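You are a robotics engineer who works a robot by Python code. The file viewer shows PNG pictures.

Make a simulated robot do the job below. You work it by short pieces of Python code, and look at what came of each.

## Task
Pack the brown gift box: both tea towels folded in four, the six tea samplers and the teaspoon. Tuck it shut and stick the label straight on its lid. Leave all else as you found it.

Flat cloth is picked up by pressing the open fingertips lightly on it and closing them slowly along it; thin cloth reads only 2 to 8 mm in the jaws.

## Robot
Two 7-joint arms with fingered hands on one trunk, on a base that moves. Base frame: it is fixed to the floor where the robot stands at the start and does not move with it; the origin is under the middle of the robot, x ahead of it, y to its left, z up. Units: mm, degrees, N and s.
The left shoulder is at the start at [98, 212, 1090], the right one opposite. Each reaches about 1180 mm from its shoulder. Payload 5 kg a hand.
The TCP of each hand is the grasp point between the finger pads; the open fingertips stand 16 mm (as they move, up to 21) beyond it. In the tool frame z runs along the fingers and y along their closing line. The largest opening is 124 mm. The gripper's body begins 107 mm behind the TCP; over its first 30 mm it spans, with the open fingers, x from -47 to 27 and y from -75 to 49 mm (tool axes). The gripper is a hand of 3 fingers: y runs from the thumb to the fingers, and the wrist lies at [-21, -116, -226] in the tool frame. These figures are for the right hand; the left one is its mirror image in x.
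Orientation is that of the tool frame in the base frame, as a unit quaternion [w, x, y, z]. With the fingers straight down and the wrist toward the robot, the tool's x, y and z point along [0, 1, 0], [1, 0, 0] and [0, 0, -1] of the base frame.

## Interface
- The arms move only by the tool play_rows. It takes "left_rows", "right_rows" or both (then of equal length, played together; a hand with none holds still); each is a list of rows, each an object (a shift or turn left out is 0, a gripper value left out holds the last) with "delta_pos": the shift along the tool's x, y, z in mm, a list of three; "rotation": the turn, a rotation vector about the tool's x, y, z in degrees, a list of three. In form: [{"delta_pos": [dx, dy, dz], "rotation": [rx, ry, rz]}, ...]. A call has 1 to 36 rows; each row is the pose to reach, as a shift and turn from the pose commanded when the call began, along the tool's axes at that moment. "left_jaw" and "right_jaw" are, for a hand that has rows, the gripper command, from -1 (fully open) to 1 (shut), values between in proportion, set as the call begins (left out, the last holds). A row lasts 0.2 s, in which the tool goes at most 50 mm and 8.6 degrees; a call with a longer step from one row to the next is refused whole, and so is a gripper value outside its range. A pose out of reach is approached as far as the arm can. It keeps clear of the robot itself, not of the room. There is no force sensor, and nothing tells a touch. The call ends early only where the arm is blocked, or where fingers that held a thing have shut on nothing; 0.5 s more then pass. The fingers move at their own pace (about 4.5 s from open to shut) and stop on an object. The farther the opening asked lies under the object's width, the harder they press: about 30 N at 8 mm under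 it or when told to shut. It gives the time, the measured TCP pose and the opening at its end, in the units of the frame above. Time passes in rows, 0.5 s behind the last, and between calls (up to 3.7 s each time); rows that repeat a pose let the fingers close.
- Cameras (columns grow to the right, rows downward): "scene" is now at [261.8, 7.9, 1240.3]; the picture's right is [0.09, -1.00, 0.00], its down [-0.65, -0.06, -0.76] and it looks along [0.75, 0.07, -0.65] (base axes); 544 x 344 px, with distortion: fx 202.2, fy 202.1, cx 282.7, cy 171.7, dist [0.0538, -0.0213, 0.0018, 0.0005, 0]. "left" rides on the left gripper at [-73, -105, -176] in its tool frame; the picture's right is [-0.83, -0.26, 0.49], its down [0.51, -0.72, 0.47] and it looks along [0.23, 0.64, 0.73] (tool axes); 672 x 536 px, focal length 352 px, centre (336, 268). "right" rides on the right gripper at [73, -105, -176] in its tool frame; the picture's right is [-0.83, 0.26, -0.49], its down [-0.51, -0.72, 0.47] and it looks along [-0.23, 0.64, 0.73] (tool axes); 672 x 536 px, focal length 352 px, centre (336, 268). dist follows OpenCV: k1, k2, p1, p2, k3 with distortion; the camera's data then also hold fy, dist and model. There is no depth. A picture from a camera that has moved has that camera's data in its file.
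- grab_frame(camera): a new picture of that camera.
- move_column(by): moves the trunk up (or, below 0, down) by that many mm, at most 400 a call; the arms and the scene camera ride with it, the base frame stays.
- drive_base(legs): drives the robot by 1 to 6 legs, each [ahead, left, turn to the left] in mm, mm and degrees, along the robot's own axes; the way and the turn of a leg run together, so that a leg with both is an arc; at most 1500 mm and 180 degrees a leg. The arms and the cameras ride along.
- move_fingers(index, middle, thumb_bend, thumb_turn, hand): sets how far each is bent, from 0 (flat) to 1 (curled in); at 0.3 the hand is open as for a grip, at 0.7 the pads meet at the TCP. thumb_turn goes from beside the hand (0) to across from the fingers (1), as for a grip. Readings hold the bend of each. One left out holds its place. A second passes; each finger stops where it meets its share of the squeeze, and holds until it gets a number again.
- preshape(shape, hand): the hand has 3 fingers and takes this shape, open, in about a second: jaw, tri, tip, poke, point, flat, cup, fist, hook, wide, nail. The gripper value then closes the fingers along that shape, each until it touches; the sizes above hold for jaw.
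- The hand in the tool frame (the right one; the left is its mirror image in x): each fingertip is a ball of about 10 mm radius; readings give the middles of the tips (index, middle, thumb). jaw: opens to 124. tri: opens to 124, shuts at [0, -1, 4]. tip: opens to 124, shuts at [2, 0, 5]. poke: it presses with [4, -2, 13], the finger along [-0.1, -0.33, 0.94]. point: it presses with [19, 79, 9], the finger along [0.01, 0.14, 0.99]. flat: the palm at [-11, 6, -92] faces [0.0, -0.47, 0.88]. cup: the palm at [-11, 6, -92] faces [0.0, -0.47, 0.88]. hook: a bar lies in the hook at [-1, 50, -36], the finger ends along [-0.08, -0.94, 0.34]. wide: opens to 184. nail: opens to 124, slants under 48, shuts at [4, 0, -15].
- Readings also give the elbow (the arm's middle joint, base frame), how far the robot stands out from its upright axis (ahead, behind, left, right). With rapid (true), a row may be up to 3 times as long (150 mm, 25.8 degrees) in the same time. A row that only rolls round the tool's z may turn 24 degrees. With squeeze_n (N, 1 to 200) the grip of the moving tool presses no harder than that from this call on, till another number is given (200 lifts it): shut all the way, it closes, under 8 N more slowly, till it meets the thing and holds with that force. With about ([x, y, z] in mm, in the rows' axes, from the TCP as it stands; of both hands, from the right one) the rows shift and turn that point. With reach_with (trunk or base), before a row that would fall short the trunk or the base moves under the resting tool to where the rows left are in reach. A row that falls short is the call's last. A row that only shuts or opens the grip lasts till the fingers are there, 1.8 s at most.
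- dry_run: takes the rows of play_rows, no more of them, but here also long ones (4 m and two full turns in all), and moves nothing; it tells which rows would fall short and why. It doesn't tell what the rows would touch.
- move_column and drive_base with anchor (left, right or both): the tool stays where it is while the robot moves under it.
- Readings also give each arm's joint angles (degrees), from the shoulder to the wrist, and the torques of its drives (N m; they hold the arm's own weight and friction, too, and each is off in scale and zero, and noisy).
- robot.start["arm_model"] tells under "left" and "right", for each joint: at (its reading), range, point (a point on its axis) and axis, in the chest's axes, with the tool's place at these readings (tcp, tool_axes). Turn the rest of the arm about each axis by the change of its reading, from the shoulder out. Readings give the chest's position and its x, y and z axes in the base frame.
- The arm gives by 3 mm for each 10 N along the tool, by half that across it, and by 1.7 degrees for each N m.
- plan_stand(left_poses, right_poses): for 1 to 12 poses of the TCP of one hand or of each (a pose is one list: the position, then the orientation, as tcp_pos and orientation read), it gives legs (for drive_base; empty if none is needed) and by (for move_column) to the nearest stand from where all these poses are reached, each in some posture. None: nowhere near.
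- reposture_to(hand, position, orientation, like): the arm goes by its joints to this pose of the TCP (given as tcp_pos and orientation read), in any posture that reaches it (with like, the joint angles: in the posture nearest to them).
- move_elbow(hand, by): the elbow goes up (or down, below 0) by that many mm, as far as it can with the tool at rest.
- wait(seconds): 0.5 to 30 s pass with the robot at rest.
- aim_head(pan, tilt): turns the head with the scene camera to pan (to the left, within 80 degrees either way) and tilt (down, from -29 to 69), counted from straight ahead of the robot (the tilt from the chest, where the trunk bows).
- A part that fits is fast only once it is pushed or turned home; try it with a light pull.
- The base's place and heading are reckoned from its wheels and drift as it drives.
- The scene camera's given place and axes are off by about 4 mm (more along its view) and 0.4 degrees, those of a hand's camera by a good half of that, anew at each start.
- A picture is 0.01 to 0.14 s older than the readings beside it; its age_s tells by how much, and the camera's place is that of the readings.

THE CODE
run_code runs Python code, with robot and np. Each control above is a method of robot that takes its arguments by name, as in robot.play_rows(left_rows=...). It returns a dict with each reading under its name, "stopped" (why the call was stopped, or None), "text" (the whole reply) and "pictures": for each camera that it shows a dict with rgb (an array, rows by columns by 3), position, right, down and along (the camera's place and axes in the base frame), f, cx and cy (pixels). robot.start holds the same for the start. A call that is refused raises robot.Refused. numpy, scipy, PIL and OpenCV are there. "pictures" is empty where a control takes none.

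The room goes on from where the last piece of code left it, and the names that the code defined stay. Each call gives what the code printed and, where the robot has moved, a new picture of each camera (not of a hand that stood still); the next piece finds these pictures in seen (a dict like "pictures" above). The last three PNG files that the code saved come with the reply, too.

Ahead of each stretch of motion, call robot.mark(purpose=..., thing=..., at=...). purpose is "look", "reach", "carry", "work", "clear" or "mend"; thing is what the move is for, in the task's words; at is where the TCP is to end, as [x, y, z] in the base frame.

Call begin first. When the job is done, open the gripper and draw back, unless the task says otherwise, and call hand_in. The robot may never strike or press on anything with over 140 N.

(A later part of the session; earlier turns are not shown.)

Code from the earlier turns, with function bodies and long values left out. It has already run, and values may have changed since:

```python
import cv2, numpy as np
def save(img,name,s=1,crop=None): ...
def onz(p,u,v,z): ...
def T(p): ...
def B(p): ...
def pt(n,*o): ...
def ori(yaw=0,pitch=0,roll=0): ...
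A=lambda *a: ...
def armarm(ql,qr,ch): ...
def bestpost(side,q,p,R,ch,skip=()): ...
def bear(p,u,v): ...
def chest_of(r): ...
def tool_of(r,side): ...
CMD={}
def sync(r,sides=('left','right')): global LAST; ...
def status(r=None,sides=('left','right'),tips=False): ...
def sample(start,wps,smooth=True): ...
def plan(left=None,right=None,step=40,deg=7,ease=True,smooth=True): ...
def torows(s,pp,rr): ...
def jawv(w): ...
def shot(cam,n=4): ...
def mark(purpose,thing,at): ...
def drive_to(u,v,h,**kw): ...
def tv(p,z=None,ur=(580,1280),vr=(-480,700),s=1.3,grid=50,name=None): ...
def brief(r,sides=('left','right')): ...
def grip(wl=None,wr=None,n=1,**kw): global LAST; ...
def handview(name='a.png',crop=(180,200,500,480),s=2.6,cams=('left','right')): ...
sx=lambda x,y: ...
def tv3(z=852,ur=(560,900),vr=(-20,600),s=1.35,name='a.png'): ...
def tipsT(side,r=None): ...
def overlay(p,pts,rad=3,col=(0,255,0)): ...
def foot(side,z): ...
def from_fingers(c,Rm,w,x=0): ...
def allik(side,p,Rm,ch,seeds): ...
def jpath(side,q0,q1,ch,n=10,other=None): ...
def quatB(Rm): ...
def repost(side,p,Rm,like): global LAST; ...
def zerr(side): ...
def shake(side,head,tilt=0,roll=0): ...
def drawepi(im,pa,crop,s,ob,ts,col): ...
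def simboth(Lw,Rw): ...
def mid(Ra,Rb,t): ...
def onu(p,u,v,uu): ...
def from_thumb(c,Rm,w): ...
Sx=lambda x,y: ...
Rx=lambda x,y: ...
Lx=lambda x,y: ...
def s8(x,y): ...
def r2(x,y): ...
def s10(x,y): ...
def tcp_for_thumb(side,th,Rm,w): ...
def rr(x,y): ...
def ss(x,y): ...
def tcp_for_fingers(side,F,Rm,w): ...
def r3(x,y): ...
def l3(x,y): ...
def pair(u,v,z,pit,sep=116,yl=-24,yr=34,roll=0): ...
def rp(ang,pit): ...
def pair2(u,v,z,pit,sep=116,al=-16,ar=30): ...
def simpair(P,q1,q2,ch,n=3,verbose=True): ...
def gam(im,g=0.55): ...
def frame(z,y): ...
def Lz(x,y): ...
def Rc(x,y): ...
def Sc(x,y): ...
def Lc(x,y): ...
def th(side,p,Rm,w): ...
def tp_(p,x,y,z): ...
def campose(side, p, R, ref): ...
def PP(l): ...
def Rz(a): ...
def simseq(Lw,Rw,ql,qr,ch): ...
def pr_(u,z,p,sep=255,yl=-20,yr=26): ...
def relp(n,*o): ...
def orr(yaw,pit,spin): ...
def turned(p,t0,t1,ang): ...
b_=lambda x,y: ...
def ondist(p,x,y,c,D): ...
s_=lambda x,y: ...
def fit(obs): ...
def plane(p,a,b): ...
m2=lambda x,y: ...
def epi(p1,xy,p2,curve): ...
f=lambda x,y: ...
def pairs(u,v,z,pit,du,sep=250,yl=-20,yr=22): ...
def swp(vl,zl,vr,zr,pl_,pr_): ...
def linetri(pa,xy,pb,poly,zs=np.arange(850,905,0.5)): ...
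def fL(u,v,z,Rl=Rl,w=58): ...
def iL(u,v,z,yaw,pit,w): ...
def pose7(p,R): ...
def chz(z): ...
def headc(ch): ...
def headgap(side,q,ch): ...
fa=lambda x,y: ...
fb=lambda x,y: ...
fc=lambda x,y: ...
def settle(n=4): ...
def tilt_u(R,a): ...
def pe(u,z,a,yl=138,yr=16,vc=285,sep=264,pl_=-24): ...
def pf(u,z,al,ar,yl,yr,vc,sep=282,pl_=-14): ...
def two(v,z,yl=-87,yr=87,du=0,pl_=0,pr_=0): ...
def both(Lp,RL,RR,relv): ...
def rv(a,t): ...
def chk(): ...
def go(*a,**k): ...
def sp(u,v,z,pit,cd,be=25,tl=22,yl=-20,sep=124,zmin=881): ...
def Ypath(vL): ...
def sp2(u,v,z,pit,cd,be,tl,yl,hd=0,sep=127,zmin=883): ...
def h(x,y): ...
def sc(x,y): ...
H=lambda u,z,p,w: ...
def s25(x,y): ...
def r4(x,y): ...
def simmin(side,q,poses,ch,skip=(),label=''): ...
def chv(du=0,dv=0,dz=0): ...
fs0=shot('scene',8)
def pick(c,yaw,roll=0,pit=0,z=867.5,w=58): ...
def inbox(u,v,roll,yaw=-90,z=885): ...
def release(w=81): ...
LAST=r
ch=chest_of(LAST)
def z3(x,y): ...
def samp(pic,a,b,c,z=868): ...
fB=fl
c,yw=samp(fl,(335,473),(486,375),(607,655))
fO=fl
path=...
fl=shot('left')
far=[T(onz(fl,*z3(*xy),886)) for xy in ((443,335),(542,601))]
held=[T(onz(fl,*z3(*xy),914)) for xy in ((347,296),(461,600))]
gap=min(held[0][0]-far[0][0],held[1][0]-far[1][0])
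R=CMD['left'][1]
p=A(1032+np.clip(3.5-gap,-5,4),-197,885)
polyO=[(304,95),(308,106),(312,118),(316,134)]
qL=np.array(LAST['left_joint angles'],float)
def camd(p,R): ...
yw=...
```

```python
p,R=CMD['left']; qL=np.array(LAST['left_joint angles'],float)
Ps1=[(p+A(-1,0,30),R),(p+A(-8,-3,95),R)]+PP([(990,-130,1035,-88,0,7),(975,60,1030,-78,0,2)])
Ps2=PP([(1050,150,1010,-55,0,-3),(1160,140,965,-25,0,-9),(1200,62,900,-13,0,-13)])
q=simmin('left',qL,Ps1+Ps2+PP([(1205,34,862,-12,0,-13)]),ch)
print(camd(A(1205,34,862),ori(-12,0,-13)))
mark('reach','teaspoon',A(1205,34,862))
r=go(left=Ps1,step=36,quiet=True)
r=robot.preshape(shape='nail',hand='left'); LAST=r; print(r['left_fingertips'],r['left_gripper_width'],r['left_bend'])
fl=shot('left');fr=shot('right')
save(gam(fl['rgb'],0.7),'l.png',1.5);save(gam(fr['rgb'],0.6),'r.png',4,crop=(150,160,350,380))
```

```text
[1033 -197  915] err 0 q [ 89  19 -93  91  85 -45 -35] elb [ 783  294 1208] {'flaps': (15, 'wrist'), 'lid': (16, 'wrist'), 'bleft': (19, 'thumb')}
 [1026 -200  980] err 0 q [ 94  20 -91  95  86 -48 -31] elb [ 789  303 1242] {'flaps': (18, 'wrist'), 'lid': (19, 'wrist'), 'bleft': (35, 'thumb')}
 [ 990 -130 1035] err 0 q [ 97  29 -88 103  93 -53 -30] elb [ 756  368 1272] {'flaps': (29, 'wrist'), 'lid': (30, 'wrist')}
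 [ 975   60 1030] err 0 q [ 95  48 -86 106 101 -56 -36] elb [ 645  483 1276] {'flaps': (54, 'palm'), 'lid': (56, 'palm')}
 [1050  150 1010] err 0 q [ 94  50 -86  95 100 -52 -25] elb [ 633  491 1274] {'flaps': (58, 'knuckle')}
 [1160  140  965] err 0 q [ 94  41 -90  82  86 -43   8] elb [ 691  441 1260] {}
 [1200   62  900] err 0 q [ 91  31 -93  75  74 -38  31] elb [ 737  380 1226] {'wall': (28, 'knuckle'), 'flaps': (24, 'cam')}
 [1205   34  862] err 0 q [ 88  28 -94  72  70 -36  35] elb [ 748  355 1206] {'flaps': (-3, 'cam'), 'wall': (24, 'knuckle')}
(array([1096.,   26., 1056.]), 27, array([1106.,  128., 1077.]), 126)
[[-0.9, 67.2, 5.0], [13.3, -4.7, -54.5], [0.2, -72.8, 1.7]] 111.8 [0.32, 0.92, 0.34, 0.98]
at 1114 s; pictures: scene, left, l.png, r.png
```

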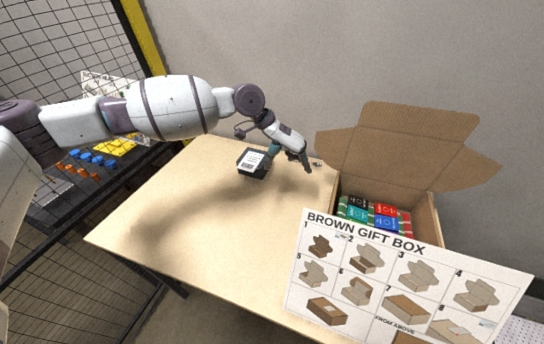

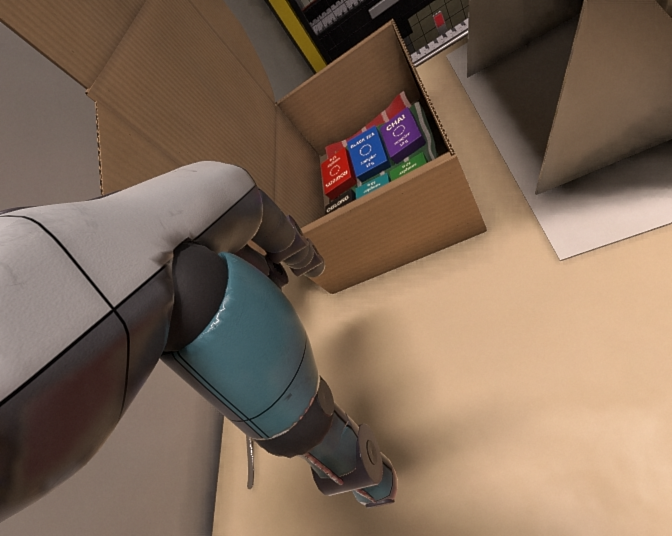

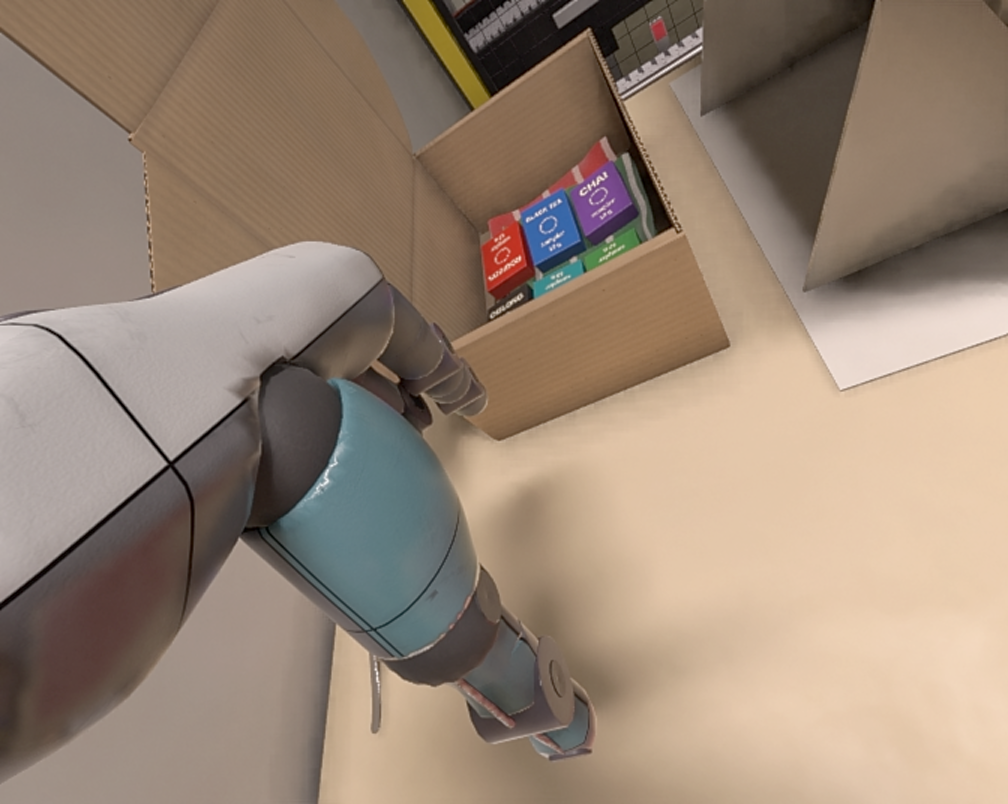

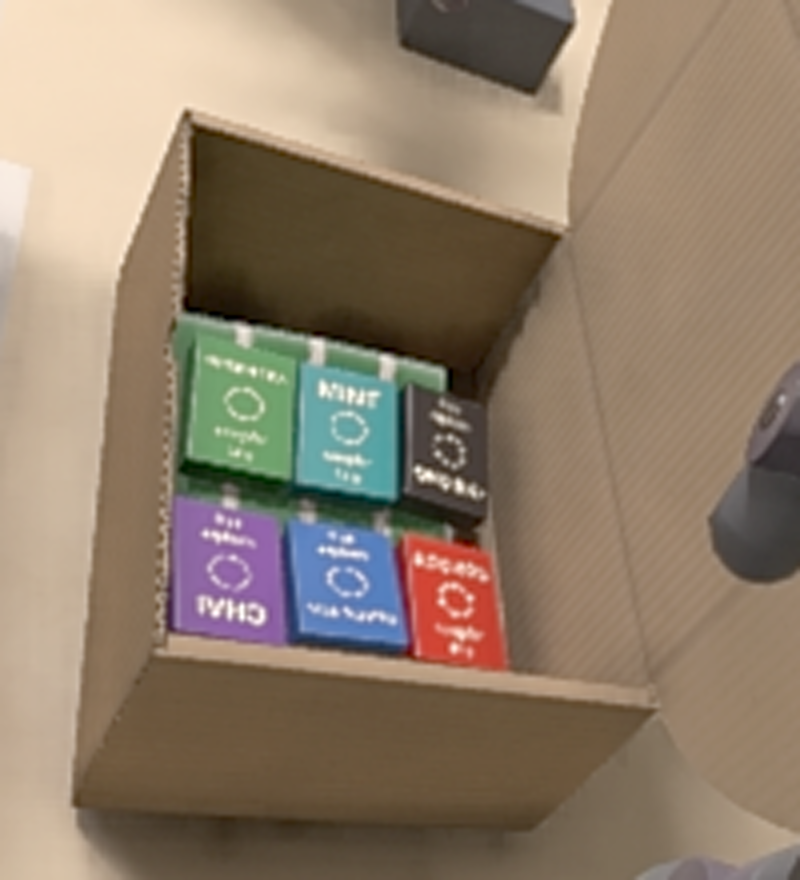

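```python
Ps2=PP([(1050,150,1010,-55,0,-3),(1160,140,965,-28,0,-9),(1202,48,885,-17,0,-14)])
print(camd(A(1205,34,850),ori(-17,0,-14)))
r=go(left=Ps2,wl=24,step=24,deg=5)
print(r['left_fingertips'],r['left_gripper_width'],r['left_bend']); print(tipsT('left'))
fs=shot('scene',6);fl=shot('left')
save(gam(fl['rgb'],0.7),'l.png',3,crop=(230,180,530,500));save(gam(fs['rgb'],0.8),'s.png',7,crop=(240,90,370,200))
```

```text
(array([1097.,   39., 1044.]), 38, array([1116.,  140., 1064.]), 140)
t 1119.4 stopped None base [381.6, -41.8, 21.1] chest [ 381.2 -114.1 1345.3]
left tcp [1202.2   47.9  885.7] err [ 0.2 -0.1  0.7] [-0.1  0.1 -0.1] w 25.3 elb [ 744.   365.8 1216. ] q [ 89.  29. -93.  72.  80. -36.  22.] {'flaps': (23, 'cam'), 'wall': (24, 'knuckle'), 'disp': (78, 'thumb')}
[[-5.2, 22.0, -15.3], [12.6, -4.1, -56.1], [-2.3, -23.1, -16.9]] 25.3 [0.72, 0.93, 0.5, 1.0]
[[1222.8   40.2  901.8]
 [1205.9   73.8  937.1]
 [1180.7   56.5  902.7]]
at 1119 s; pictures: scene, left, l.png, s.png
```

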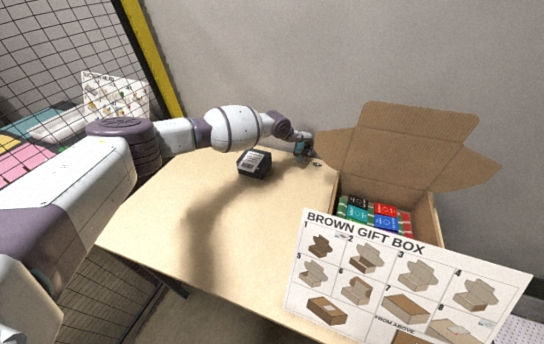

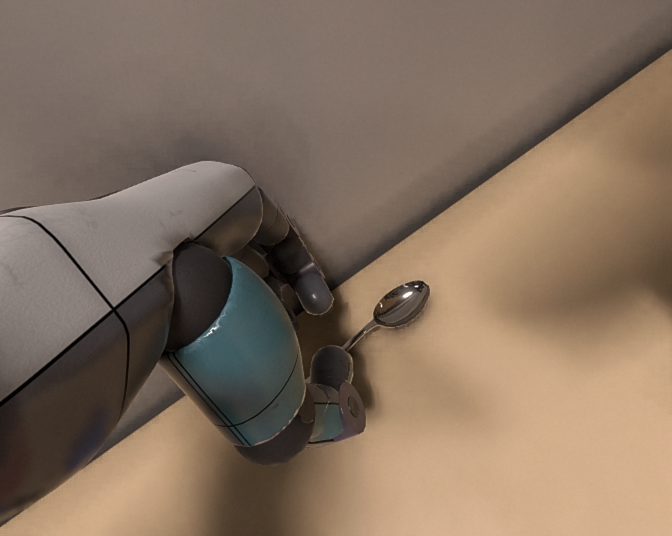

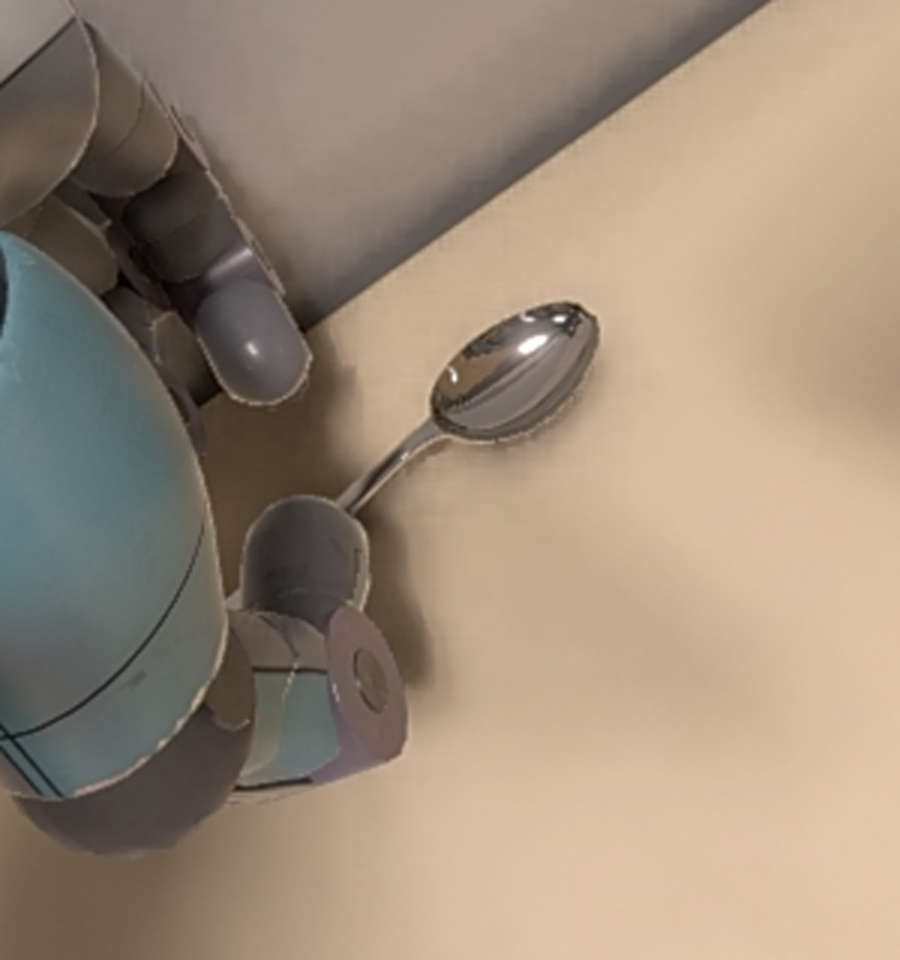

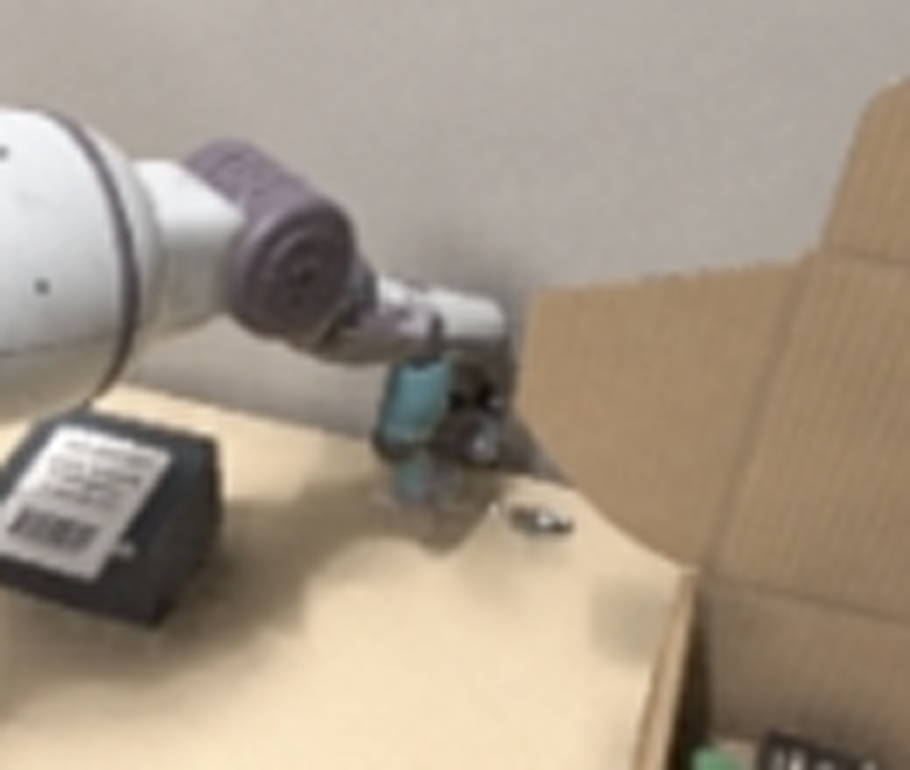

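```python
pt('neck',(fB,240.8,484.2),(fl,*z3(436,424)))
pt('neck',(fO,304,95),(fl,*z3(436,424)))
pt('tip',(fB,217.5,450.8),(fl,*z3(590,310)))
polyB=[(240.8,484.2),(255,497),(275,512),(295,524),(312,534)]
for xy in ((405,447),(375,478),(346,506)): print(xy,linetri(fl,z3(*xy),fB,polyB,zs=np.arange(850,872,.5)))
print(T(fl['position']))
```

```text
neck [1208.3   16.3  862.5] [2.1, 2.1]
neck [1208.4   16.   863.5] [1.6, 1.6]
tip [1204.8  -27.1  861.8] [5.4, 5.4]
(405, 447) (np.float64(5.51), array([1205.9,   25.7,  871.5]))
(375, 478) (np.float64(3.24), array([1204.3,   34.8,  871.5]))
(346, 506) (np.float64(1.61), array([1203.1,   43.2,  871.5]))
[1096.7   51.1 1072. ]
at 1119 s; pictures: none, as the robot has not moved
```

```python
Rn=ori(-14,0,-14); mt=A(-3.7,-0.5,-16.1)
pn=lambda z:(A(1209,37,z)-Rn@mt,Rn)
print(camd(*pn(861)))
r=go(left=[pn(880),pn(866)],step=10,quiet=True,ease=False)
r=go(left=[pn(860.5)],step=3,ease=False)
print(tipsT('left'),r['left_fingertips'])
fs=shot('scene',6);fl=shot('left')
save(gam(fl['rgb'],0.7),'l.png',4,crop=(250,220,480,460));save(gam(fs['rgb'],0.8),'s.png',7,crop=(240,90,370,200))
```

```text
(array([1101.,   36., 1039.]), 38, array([1115.,  137., 1059.]), 138)
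t 1121.4 stopped None base [381.6, -41.9, 21.1] chest [ 378.6 -114.4 1344.8]
left tcp [1205.5   35.1  848. ] err [-3.9 -1.5  4. ] [-0.2 -2.4 -0.6] w 24.5 elb [ 745.3  353.6 1198.2] q [ 87.  28. -95.  70.  73. -31.  29.] {'flaps': (5, 'cam'), 'wall': (26, 'knuckle'), 'disp': (61, 'wrist')}
[[1227.5   28.7  863.1]
 [1205.9   61.2  899.4]
 [1182.7   41.6  864.4]] [[-3.9, 23.5, -13.6], [12.6, -4.1, -56.1], [-3.5, -23.0, -17.0]]
at 1121 s; pictures: scene, left, l.png, s.png
```

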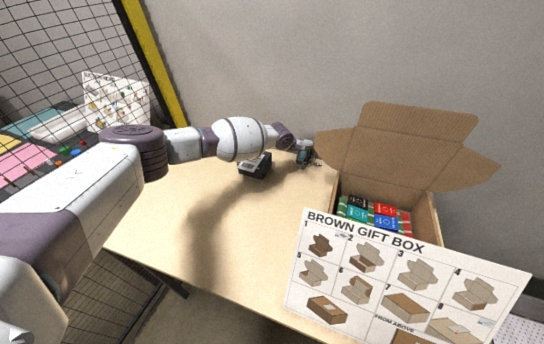

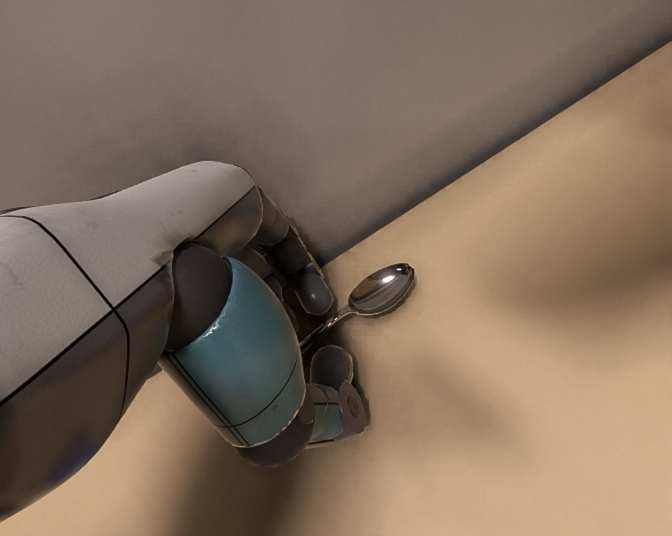

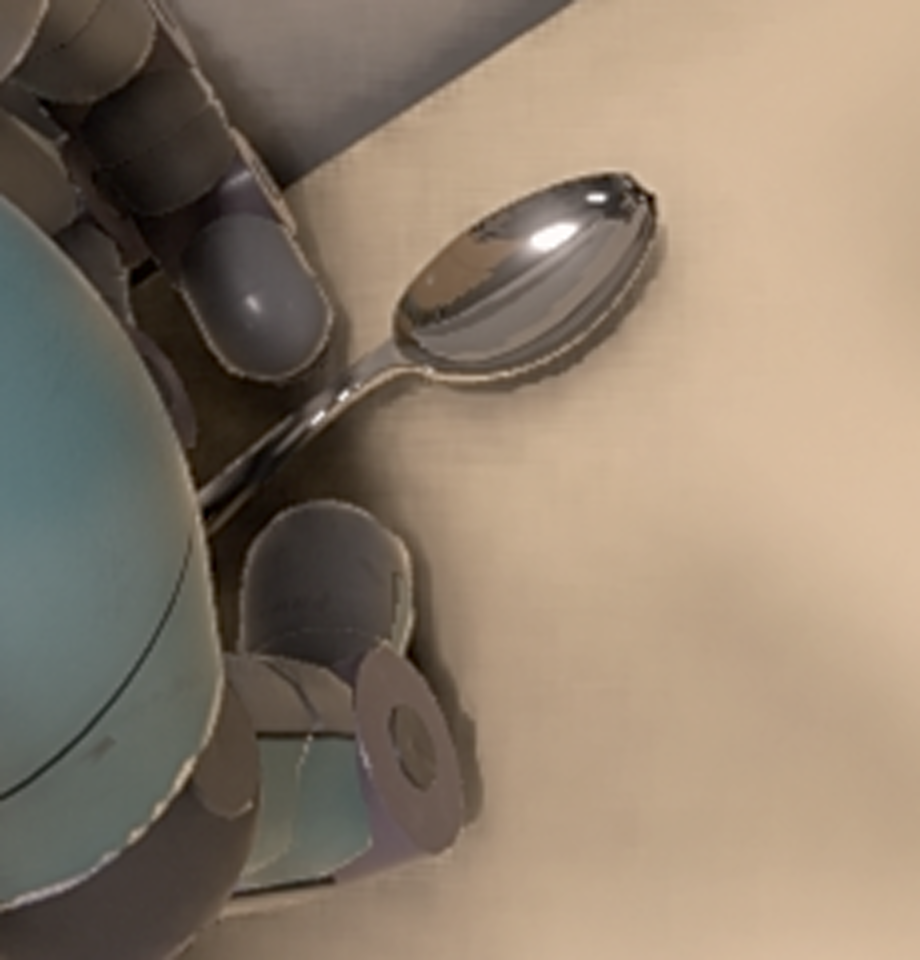

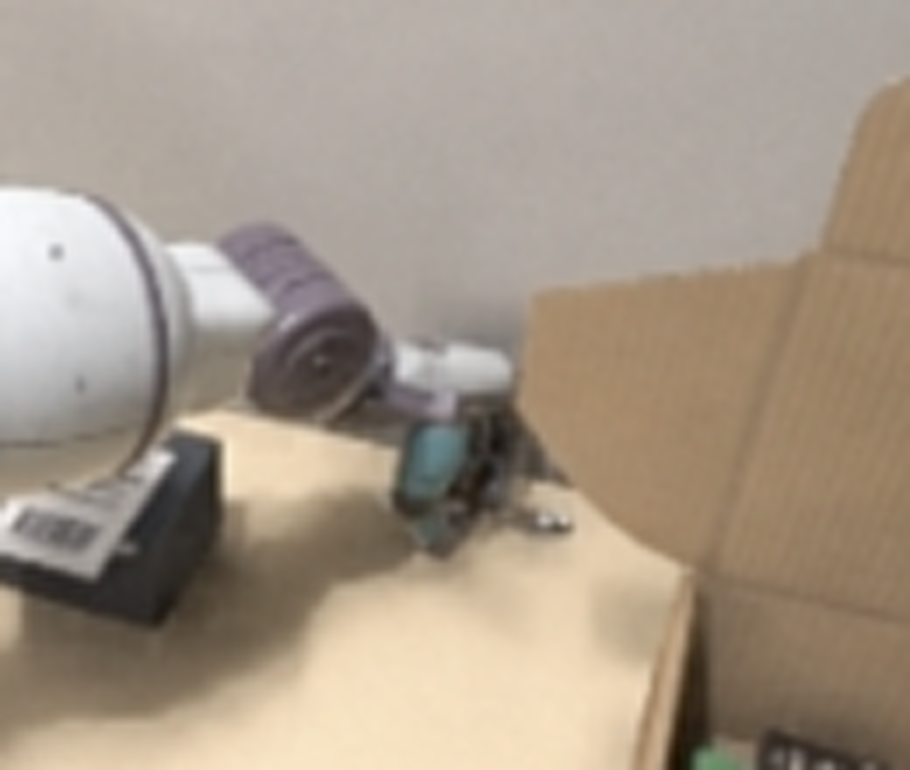

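```python
r=go(left=[pn(863)],wl=0,squeeze_n=5,hold=7,ease=False)
print(r['left_fingertips'],r['left_gripper_width'])
mark('carry','teaspoon',A(975,-246,900))
r=go(left=[pn(903)],step=8,ease=False)
print(r['left_fingertips'],r['left_gripper_width'])
fs=shot('scene',6);fl=shot('left')
save(gam(fl['rgb'],0.7),'l.png',4,crop=(250,220,480,460));save(gam(fs['rgb'],0.8),'s.png',7,crop=(240,90,370,200))
```

```text
t 1123.5 stopped None base [381.6, -41.8, 21.1] chest [ 381.4 -114.2 1344.7]
left tcp [1209.9   36.3  846.9] err [ 0.5 -0.3  0.4] [-0.  -0.2 -0.1] w 1.8 elb [ 751.4  347.3 1199. ] q [ 88.  27. -94.  68.  76. -33.  27.] {'flaps': (9, 'cam'), 'wall': (18, 'knuckle'), 'disp': (64, 'wrist')}
[[-6.9, 8.0, -15.0], [13.9, -3.5, -66.5], [-3.4, -12.9, -16.5]] 1.8
t 1125.0 stopped None base [381.6, -41.9, 21.0] chest [ 381.6 -114.3 1344.3]
left tcp [1209.7   36.2  886.1] err [ 0.3 -0.4 -0.4] [ 0.1 -0.1 -0.1] w 0.0 elb [ 751.6  358.2 1219.9] q [ 90.  28. -94.  72.  76. -36.  29.] {'flaps': (8, 'cam'), 'wall': (18, 'knuckle'), 'disp': (92, 'thumb')}
[[-7.6, 7.2, -13.8], [13.1, -4.4, -68.4], [-3.4, -11.6, -16.1]] 0.0
at 1125 s; pictures: scene, left, l.png, s.png
```

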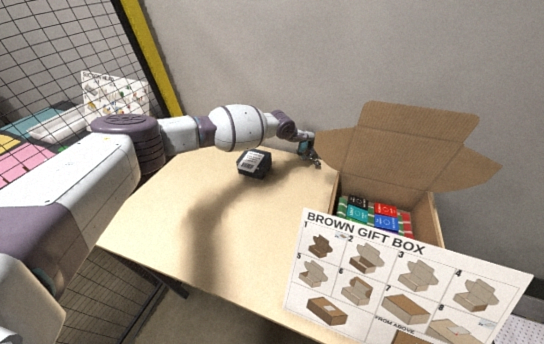

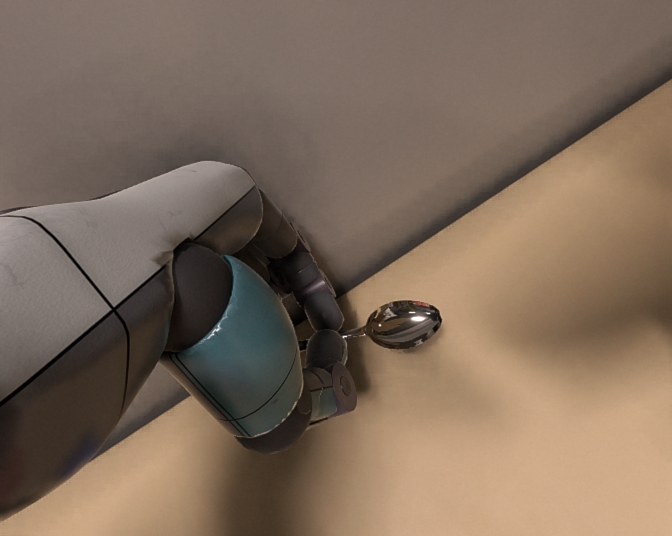

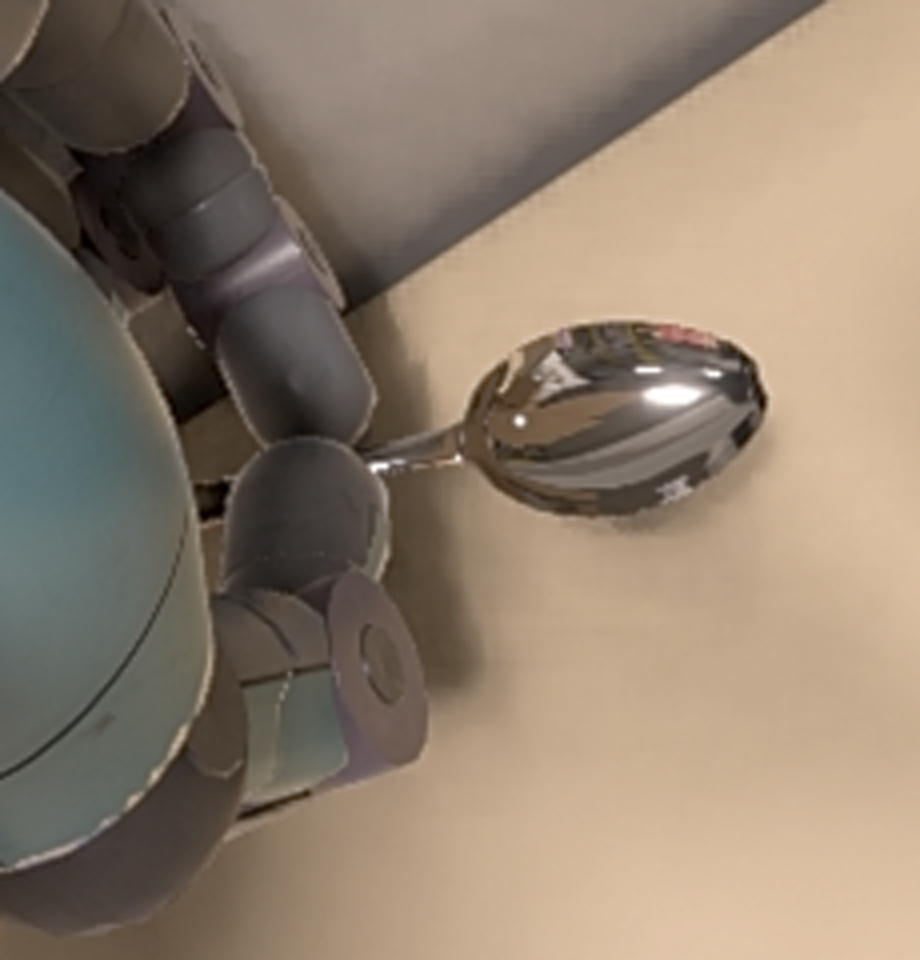

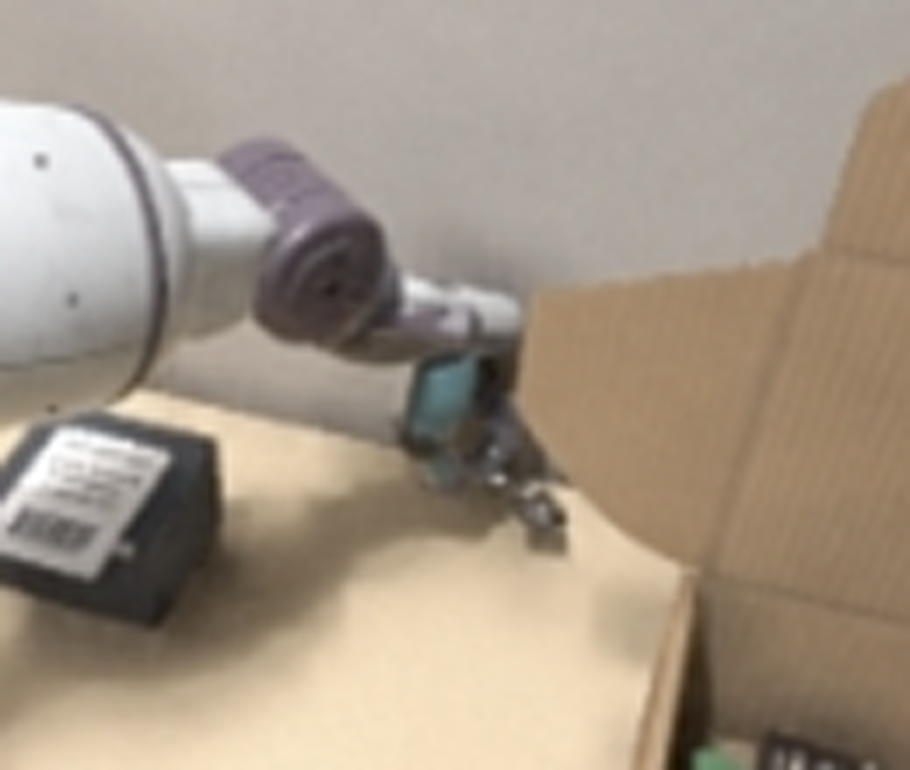

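```python
def z4(x,y): return 250+x/4,220+y/4
tipS=pt('bowl tip',(fl,*z4(766,400)),(fs,240+560/7,90+528/7))
nk=pt('neck',(fl,*z4(465,440)),(fs,240+520/7,90+494/7))
p,R=tool_of(LAST,'left'); print(R.T@(tipS-p),R.T@(nk-p),tipsT('left'))
qL=np.array(LAST['left_joint angles'],float)
path=PP([(1200,75,915,-18,0,-16),(1160,140,990,-28,0,-17),(1045,150,1040,-48,0,-17),(960,30,1055,-60,0,-16),(965,-160,1050,-62,0,-15),(976,-250,985,-63,0,-14),(978,-256,925,-63,0,-14),(978,-256,888,-63,0,-14)])
simmin('left',qL,path,ch);
```

```text
bowl tip [1184.5  -23.1  887.2] [1.2, 1.2]
neck [1209.5   11.3  883.6] [4.3, 4.3]
[-62.  -10.   14.2] [-22.9   5.8   8.2] [[1215.7   30.5  901.3]
 [1212.4   65.5  949.4]
 [1198.6   39.5  902.5]]
 [1200   75  915] err 0 q [ 91  32 -92  72  87 -38  16] elb [ 732  387 1229] {'wall': (22, 'knuckle'), 'flaps': (32, 'cam')}
 [1160  140  990] err 0 q [ 93  40 -86  77 101 -47  -4] elb [ 692  439 1254] {'wall': (35, 'knuckle')}
 [1045  150 1040] err 0 q [ 93  50 -82  90 110 -58 -20] elb [ 634  489 1269] {}
 [ 960   30 1055] err 0 q [ 94  47 -84 105 106 -57 -14] elb [ 653  477 1273] {'flaps': (44, 'knuckle')}
 [ 965 -160 1050] err 0 q [ 97  29 -88 103  95 -52   3] elb [ 760  363 1272] {'flaps': (43, 'knuckle'), 'lid': (44, 'knuckle')}
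 [ 976 -250  985] err 0 q [ 93  18 -92  95  88 -48   6] elb [ 796  284 1239] {'flaps': (33, 'knuckle'), 'lid': (34, 'knuckle')}
 [ 978 -256  925] err 0 q [ 90  16 -94  92  86 -45   3] elb [ 793  271 1207] {'flaps': (31, 'knuckle'), 'lid': (32, 'knuckle')}
 [ 978 -256  888] err 0 q [ 87  16 -95  90  85 -43   2] elb [ 789  265 1187] {'flaps': (31, 'knuckle'), 'lid': (32, 'knuckle'), 'bleft': (53, 'wrist')}
at 1125 s; pictures: none, as the robot has not moved
```

```python
r=go(left=path[:-1],step=26,deg=4)
fs=shot('scene',6);fl=shot('left');fr=shot('right')
save(gam(fl['rgb'],0.6),'l.png',3,crop=(230,180,530,500));save(gam(fr['rgb'],0.6),'r.png',4,crop=(150,160,350,380));save(gam(fs['rgb'],0.8),'s.png',7,crop=(320,140,450,250))
```

```text
t 1131.8 stopped None base [381.6, -41.8, 21.1] chest [ 381.8 -114.2 1344.2]
left tcp [ 978.  -256.1  924.9] err [-0.  -0.1 -0.1] [ 0. -0. -0.] w 0.0 elb [ 793.1  271.2 1204. ] q [ 89.  16. -93.  92.  86. -45.   3.] {'flaps': (32, 'knuckle'), 'lid': (33, 'knuckle'), 'bleft': (72, 'thumb')}
at 1132 s; pictures: scene, left, l.png, r.png, s.png
```

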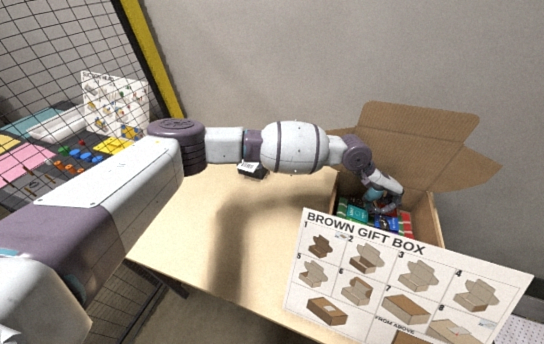

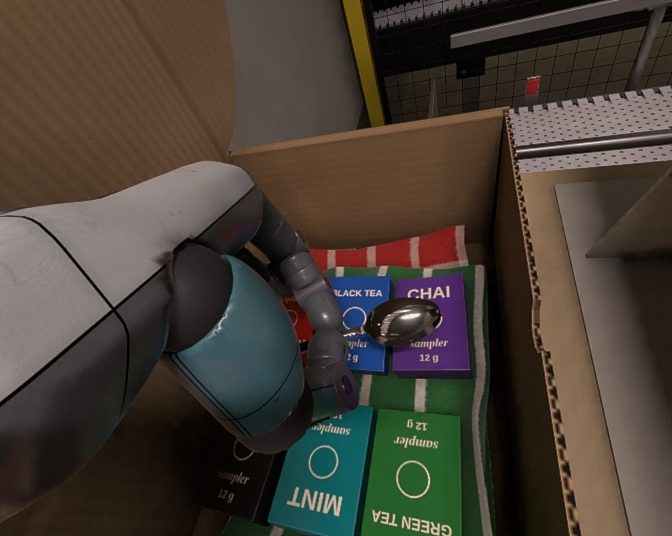

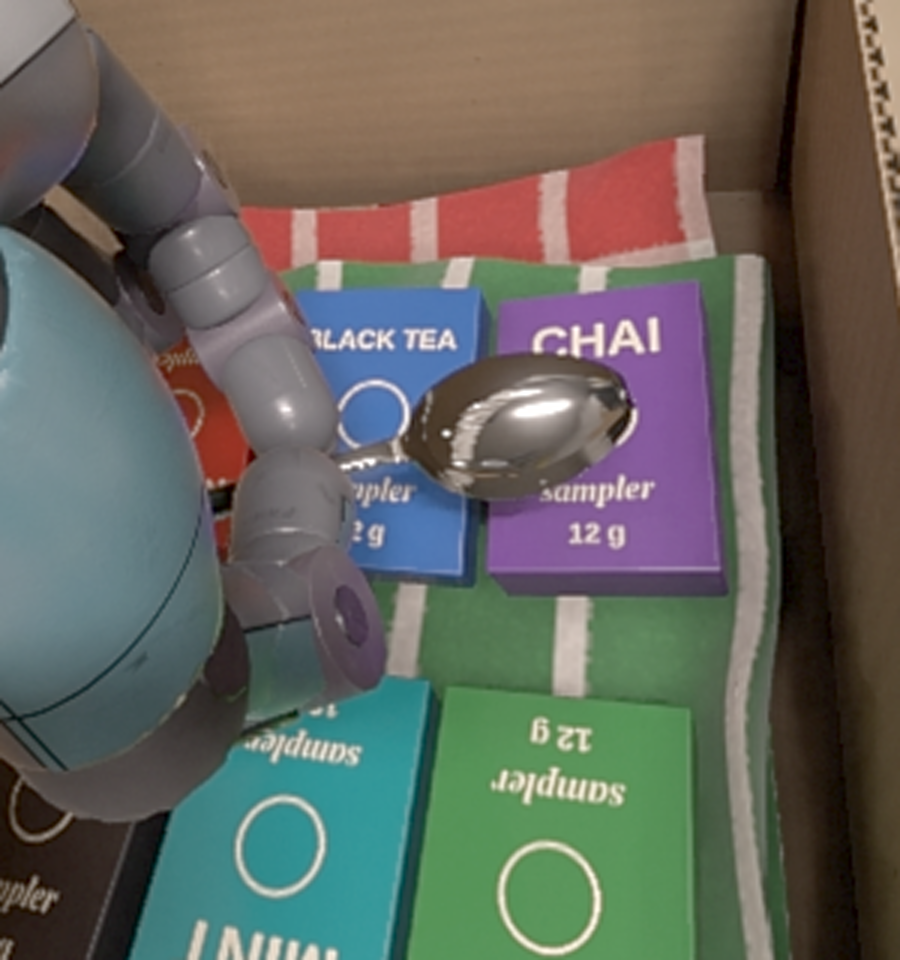

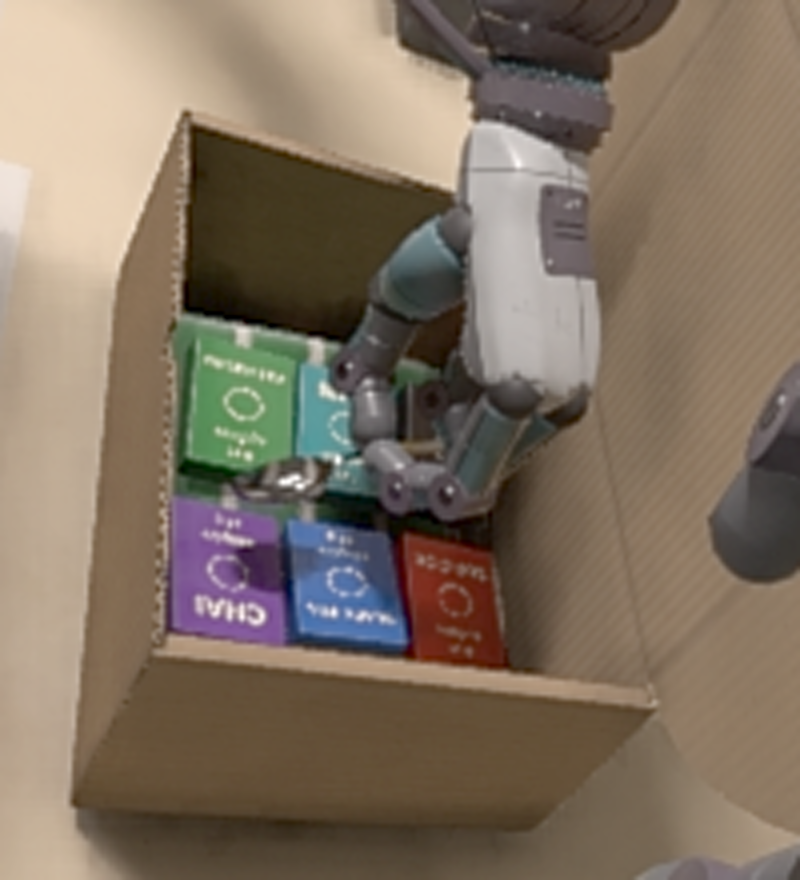

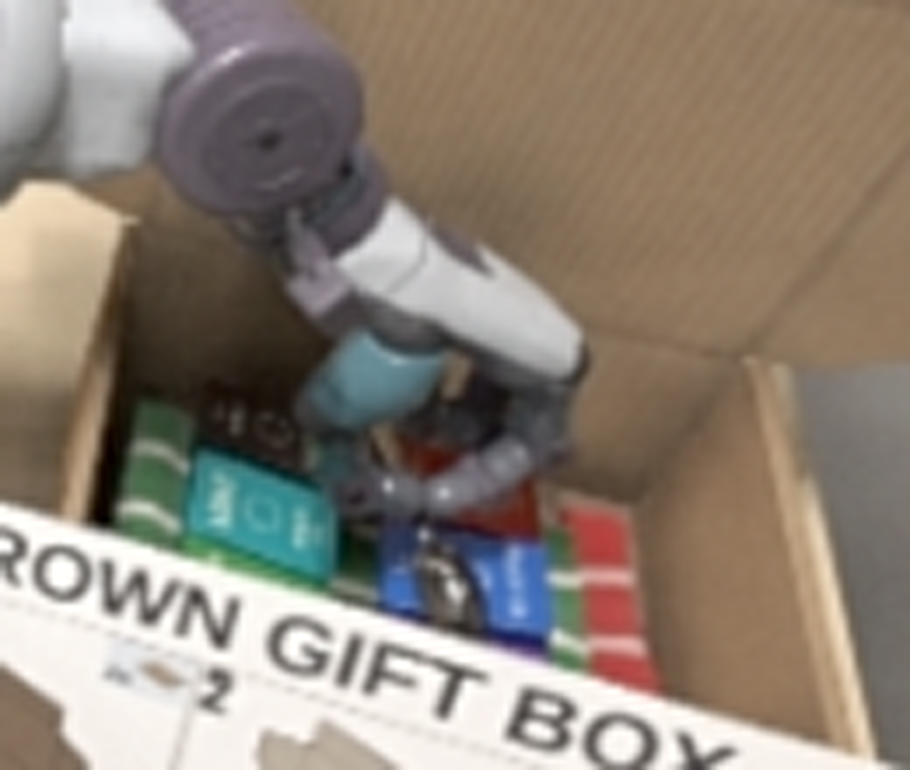

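```python
pt('bowl tip',(fl,*z3(634,405)),(fr,*r4(233,483)))
pt('neck',(fl,*z3(402,447)),(fr,*r4(335,465)))
Rn=ori(-66,0,-15)
pn=lambda z:(A(977,-284,z)-Rn@mt,Rn)
qL=np.array(LAST['left_joint angles'],float); simmin('left',qL,[pn(925),pn(904)],ch)
r=go(left=[pn(925),pn(905)],step=10)
fl=shot('left');fr=shot('right')
save(gam(fl['rgb'],0.6),'l.png',3,crop=(230,180,530,500));save(gam(fr['rgb'],0.6),'r.png',4,crop=(150,160,350,380)); print(tipsT('left'))
```

```text
bowl tip [ 919.2 -278.2  926.4] [2.5, 2.5]
neck [ 961.6 -263.8  933.5] [3.2, 3.2]
 [ 977 -285  908] err 0 q [ 88  13 -93  87  89 -45  -2] elb [ 799  241 1191] {'flaps': (26, 'fore'), 'lid': (27, 'fore')}
 [ 977 -285  887] err 0 q [ 86  12 -94  86  88 -44  -3] elb [ 796  238 1179] {'flaps': (26, 'fore'), 'lid': (27, 'fore')}
t 1133.6 stopped None base [381.6, -41.8, 21.1] chest [ 381.8 -114.1 1344.2]
left tcp [ 976.5 -284.9  888.3] err [-0.2 -0.2 -0.2] [-0.4  0.   0.1] w 0.0 elb [ 794.4  238.4 1174.9] q [ 86.  12. -93.  86.  88. -45.  -3.] {'flaps': (26, 'fore'), 'lid': (27, 'fore'), 'bright': (61, 'knuckle')}
[[ 976.  -292.9  903.6]
 [1002.5 -268.1  950.9]
 [ 971.9 -273.9  904.5]]
at 1134 s; pictures: scene, left, l.png, r.png
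```

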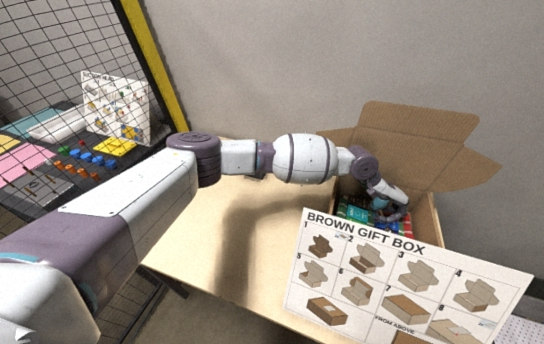

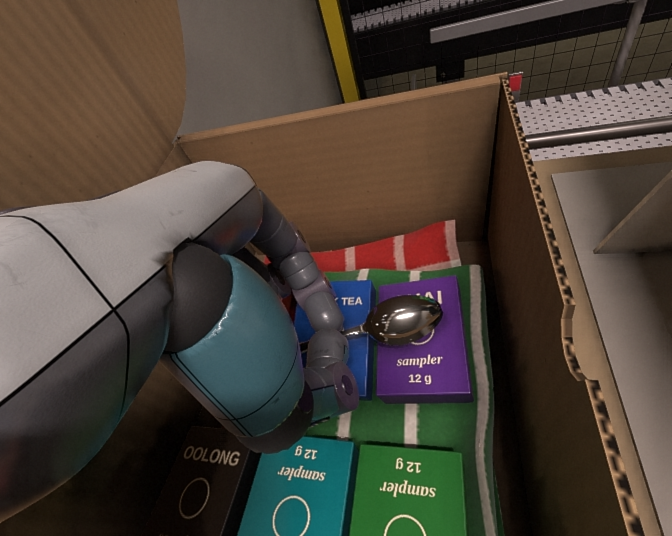

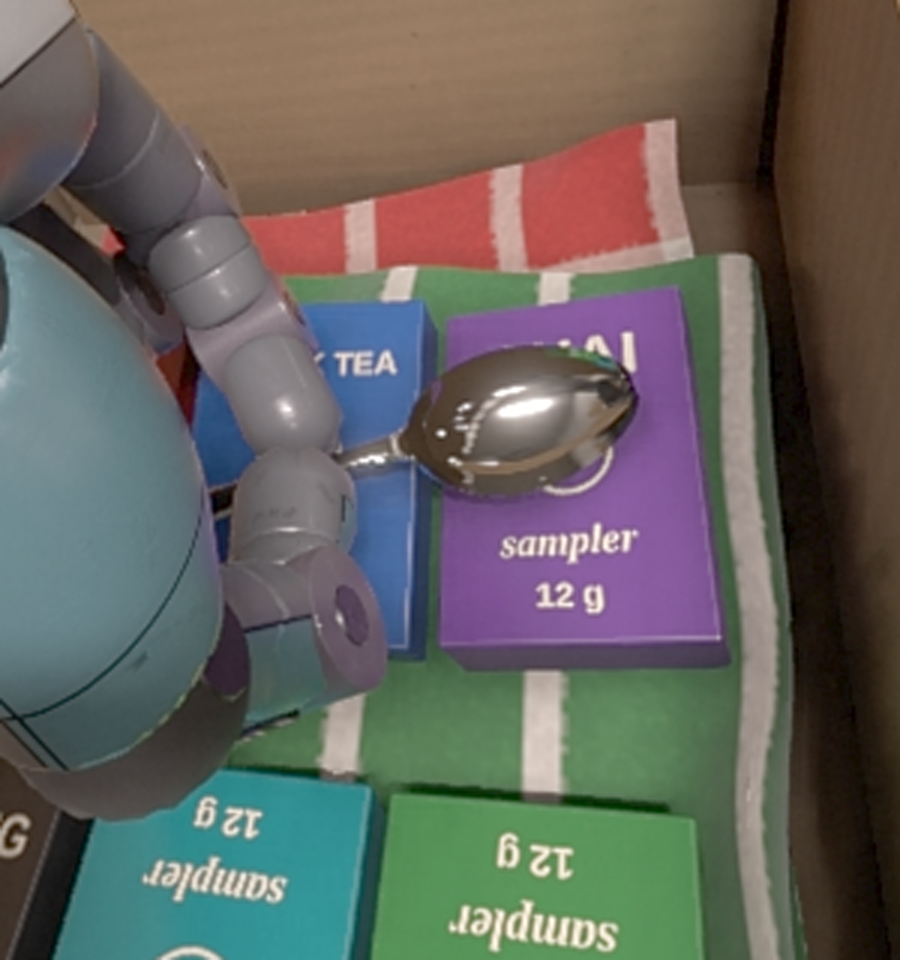

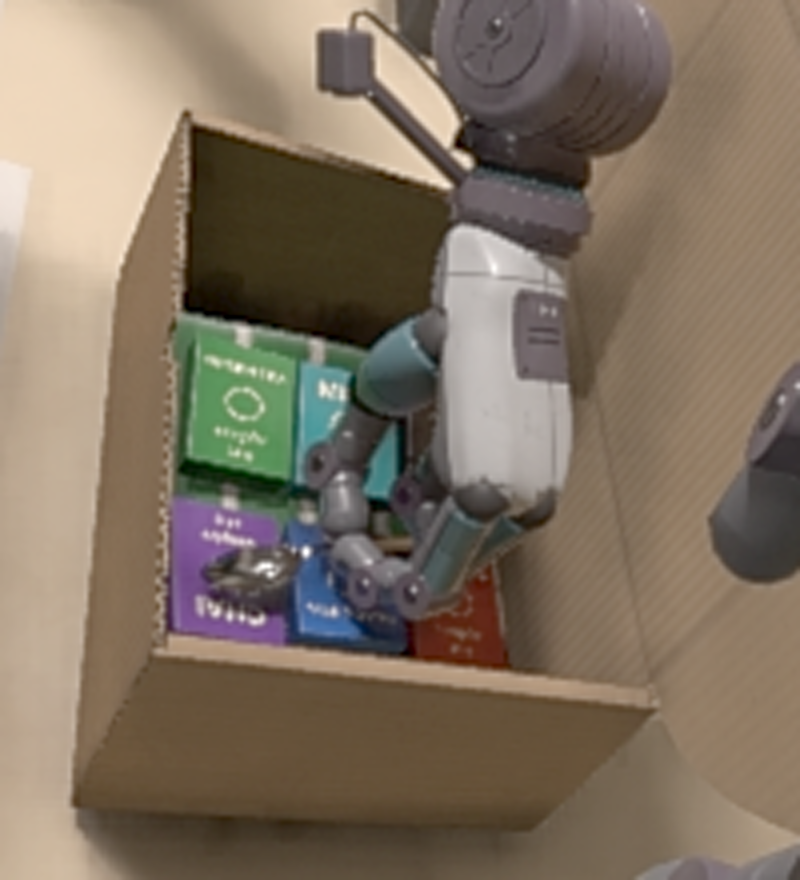

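```python
r=go(left=[pn(902)],ease=False,quiet=True)
mark('clear','teaspoon',A(950,-120,1060))
r=go(left=[pn(902)],wl=26,hold=4,ease=False,quiet=True,squeeze_n=200)
r=go(left=[pn(935),(A(972,-265,985),ori(-66,0,-12)),(A(955,-170,1050),ori(-72,4,-8))],step=26)
fs=shot('scene',6);fl=shot('left');fr=shot('right')
save(gam(fl['rgb'],0.6),'l.png',1.5);save(gam(fr['rgb'],0.6),'r.png',4,crop=(150,160,350,380));save(gam(fs['rgb'],0.8),'s.png',2.5)
```

```text
t 1138.9 stopped None base [381.6, -41.8, 21.0] chest [ 381.8 -114.1 1344.1]
left tcp [ 954.5 -169.4 1050.2] err [-0.5  0.6  0.2] [ 0.  -0.1 -0.2] w 25.3 elb [ 758.7  364.  1264. ] q [ 96.  29. -87. 105.  94. -50.  -7.] {'flaps': (66, 'palm'), 'lid': (67, 'palm'), 'sign': (116, 'cam')}
at 1141 s; pictures: scene, left, l.png, r.png, s.png
```

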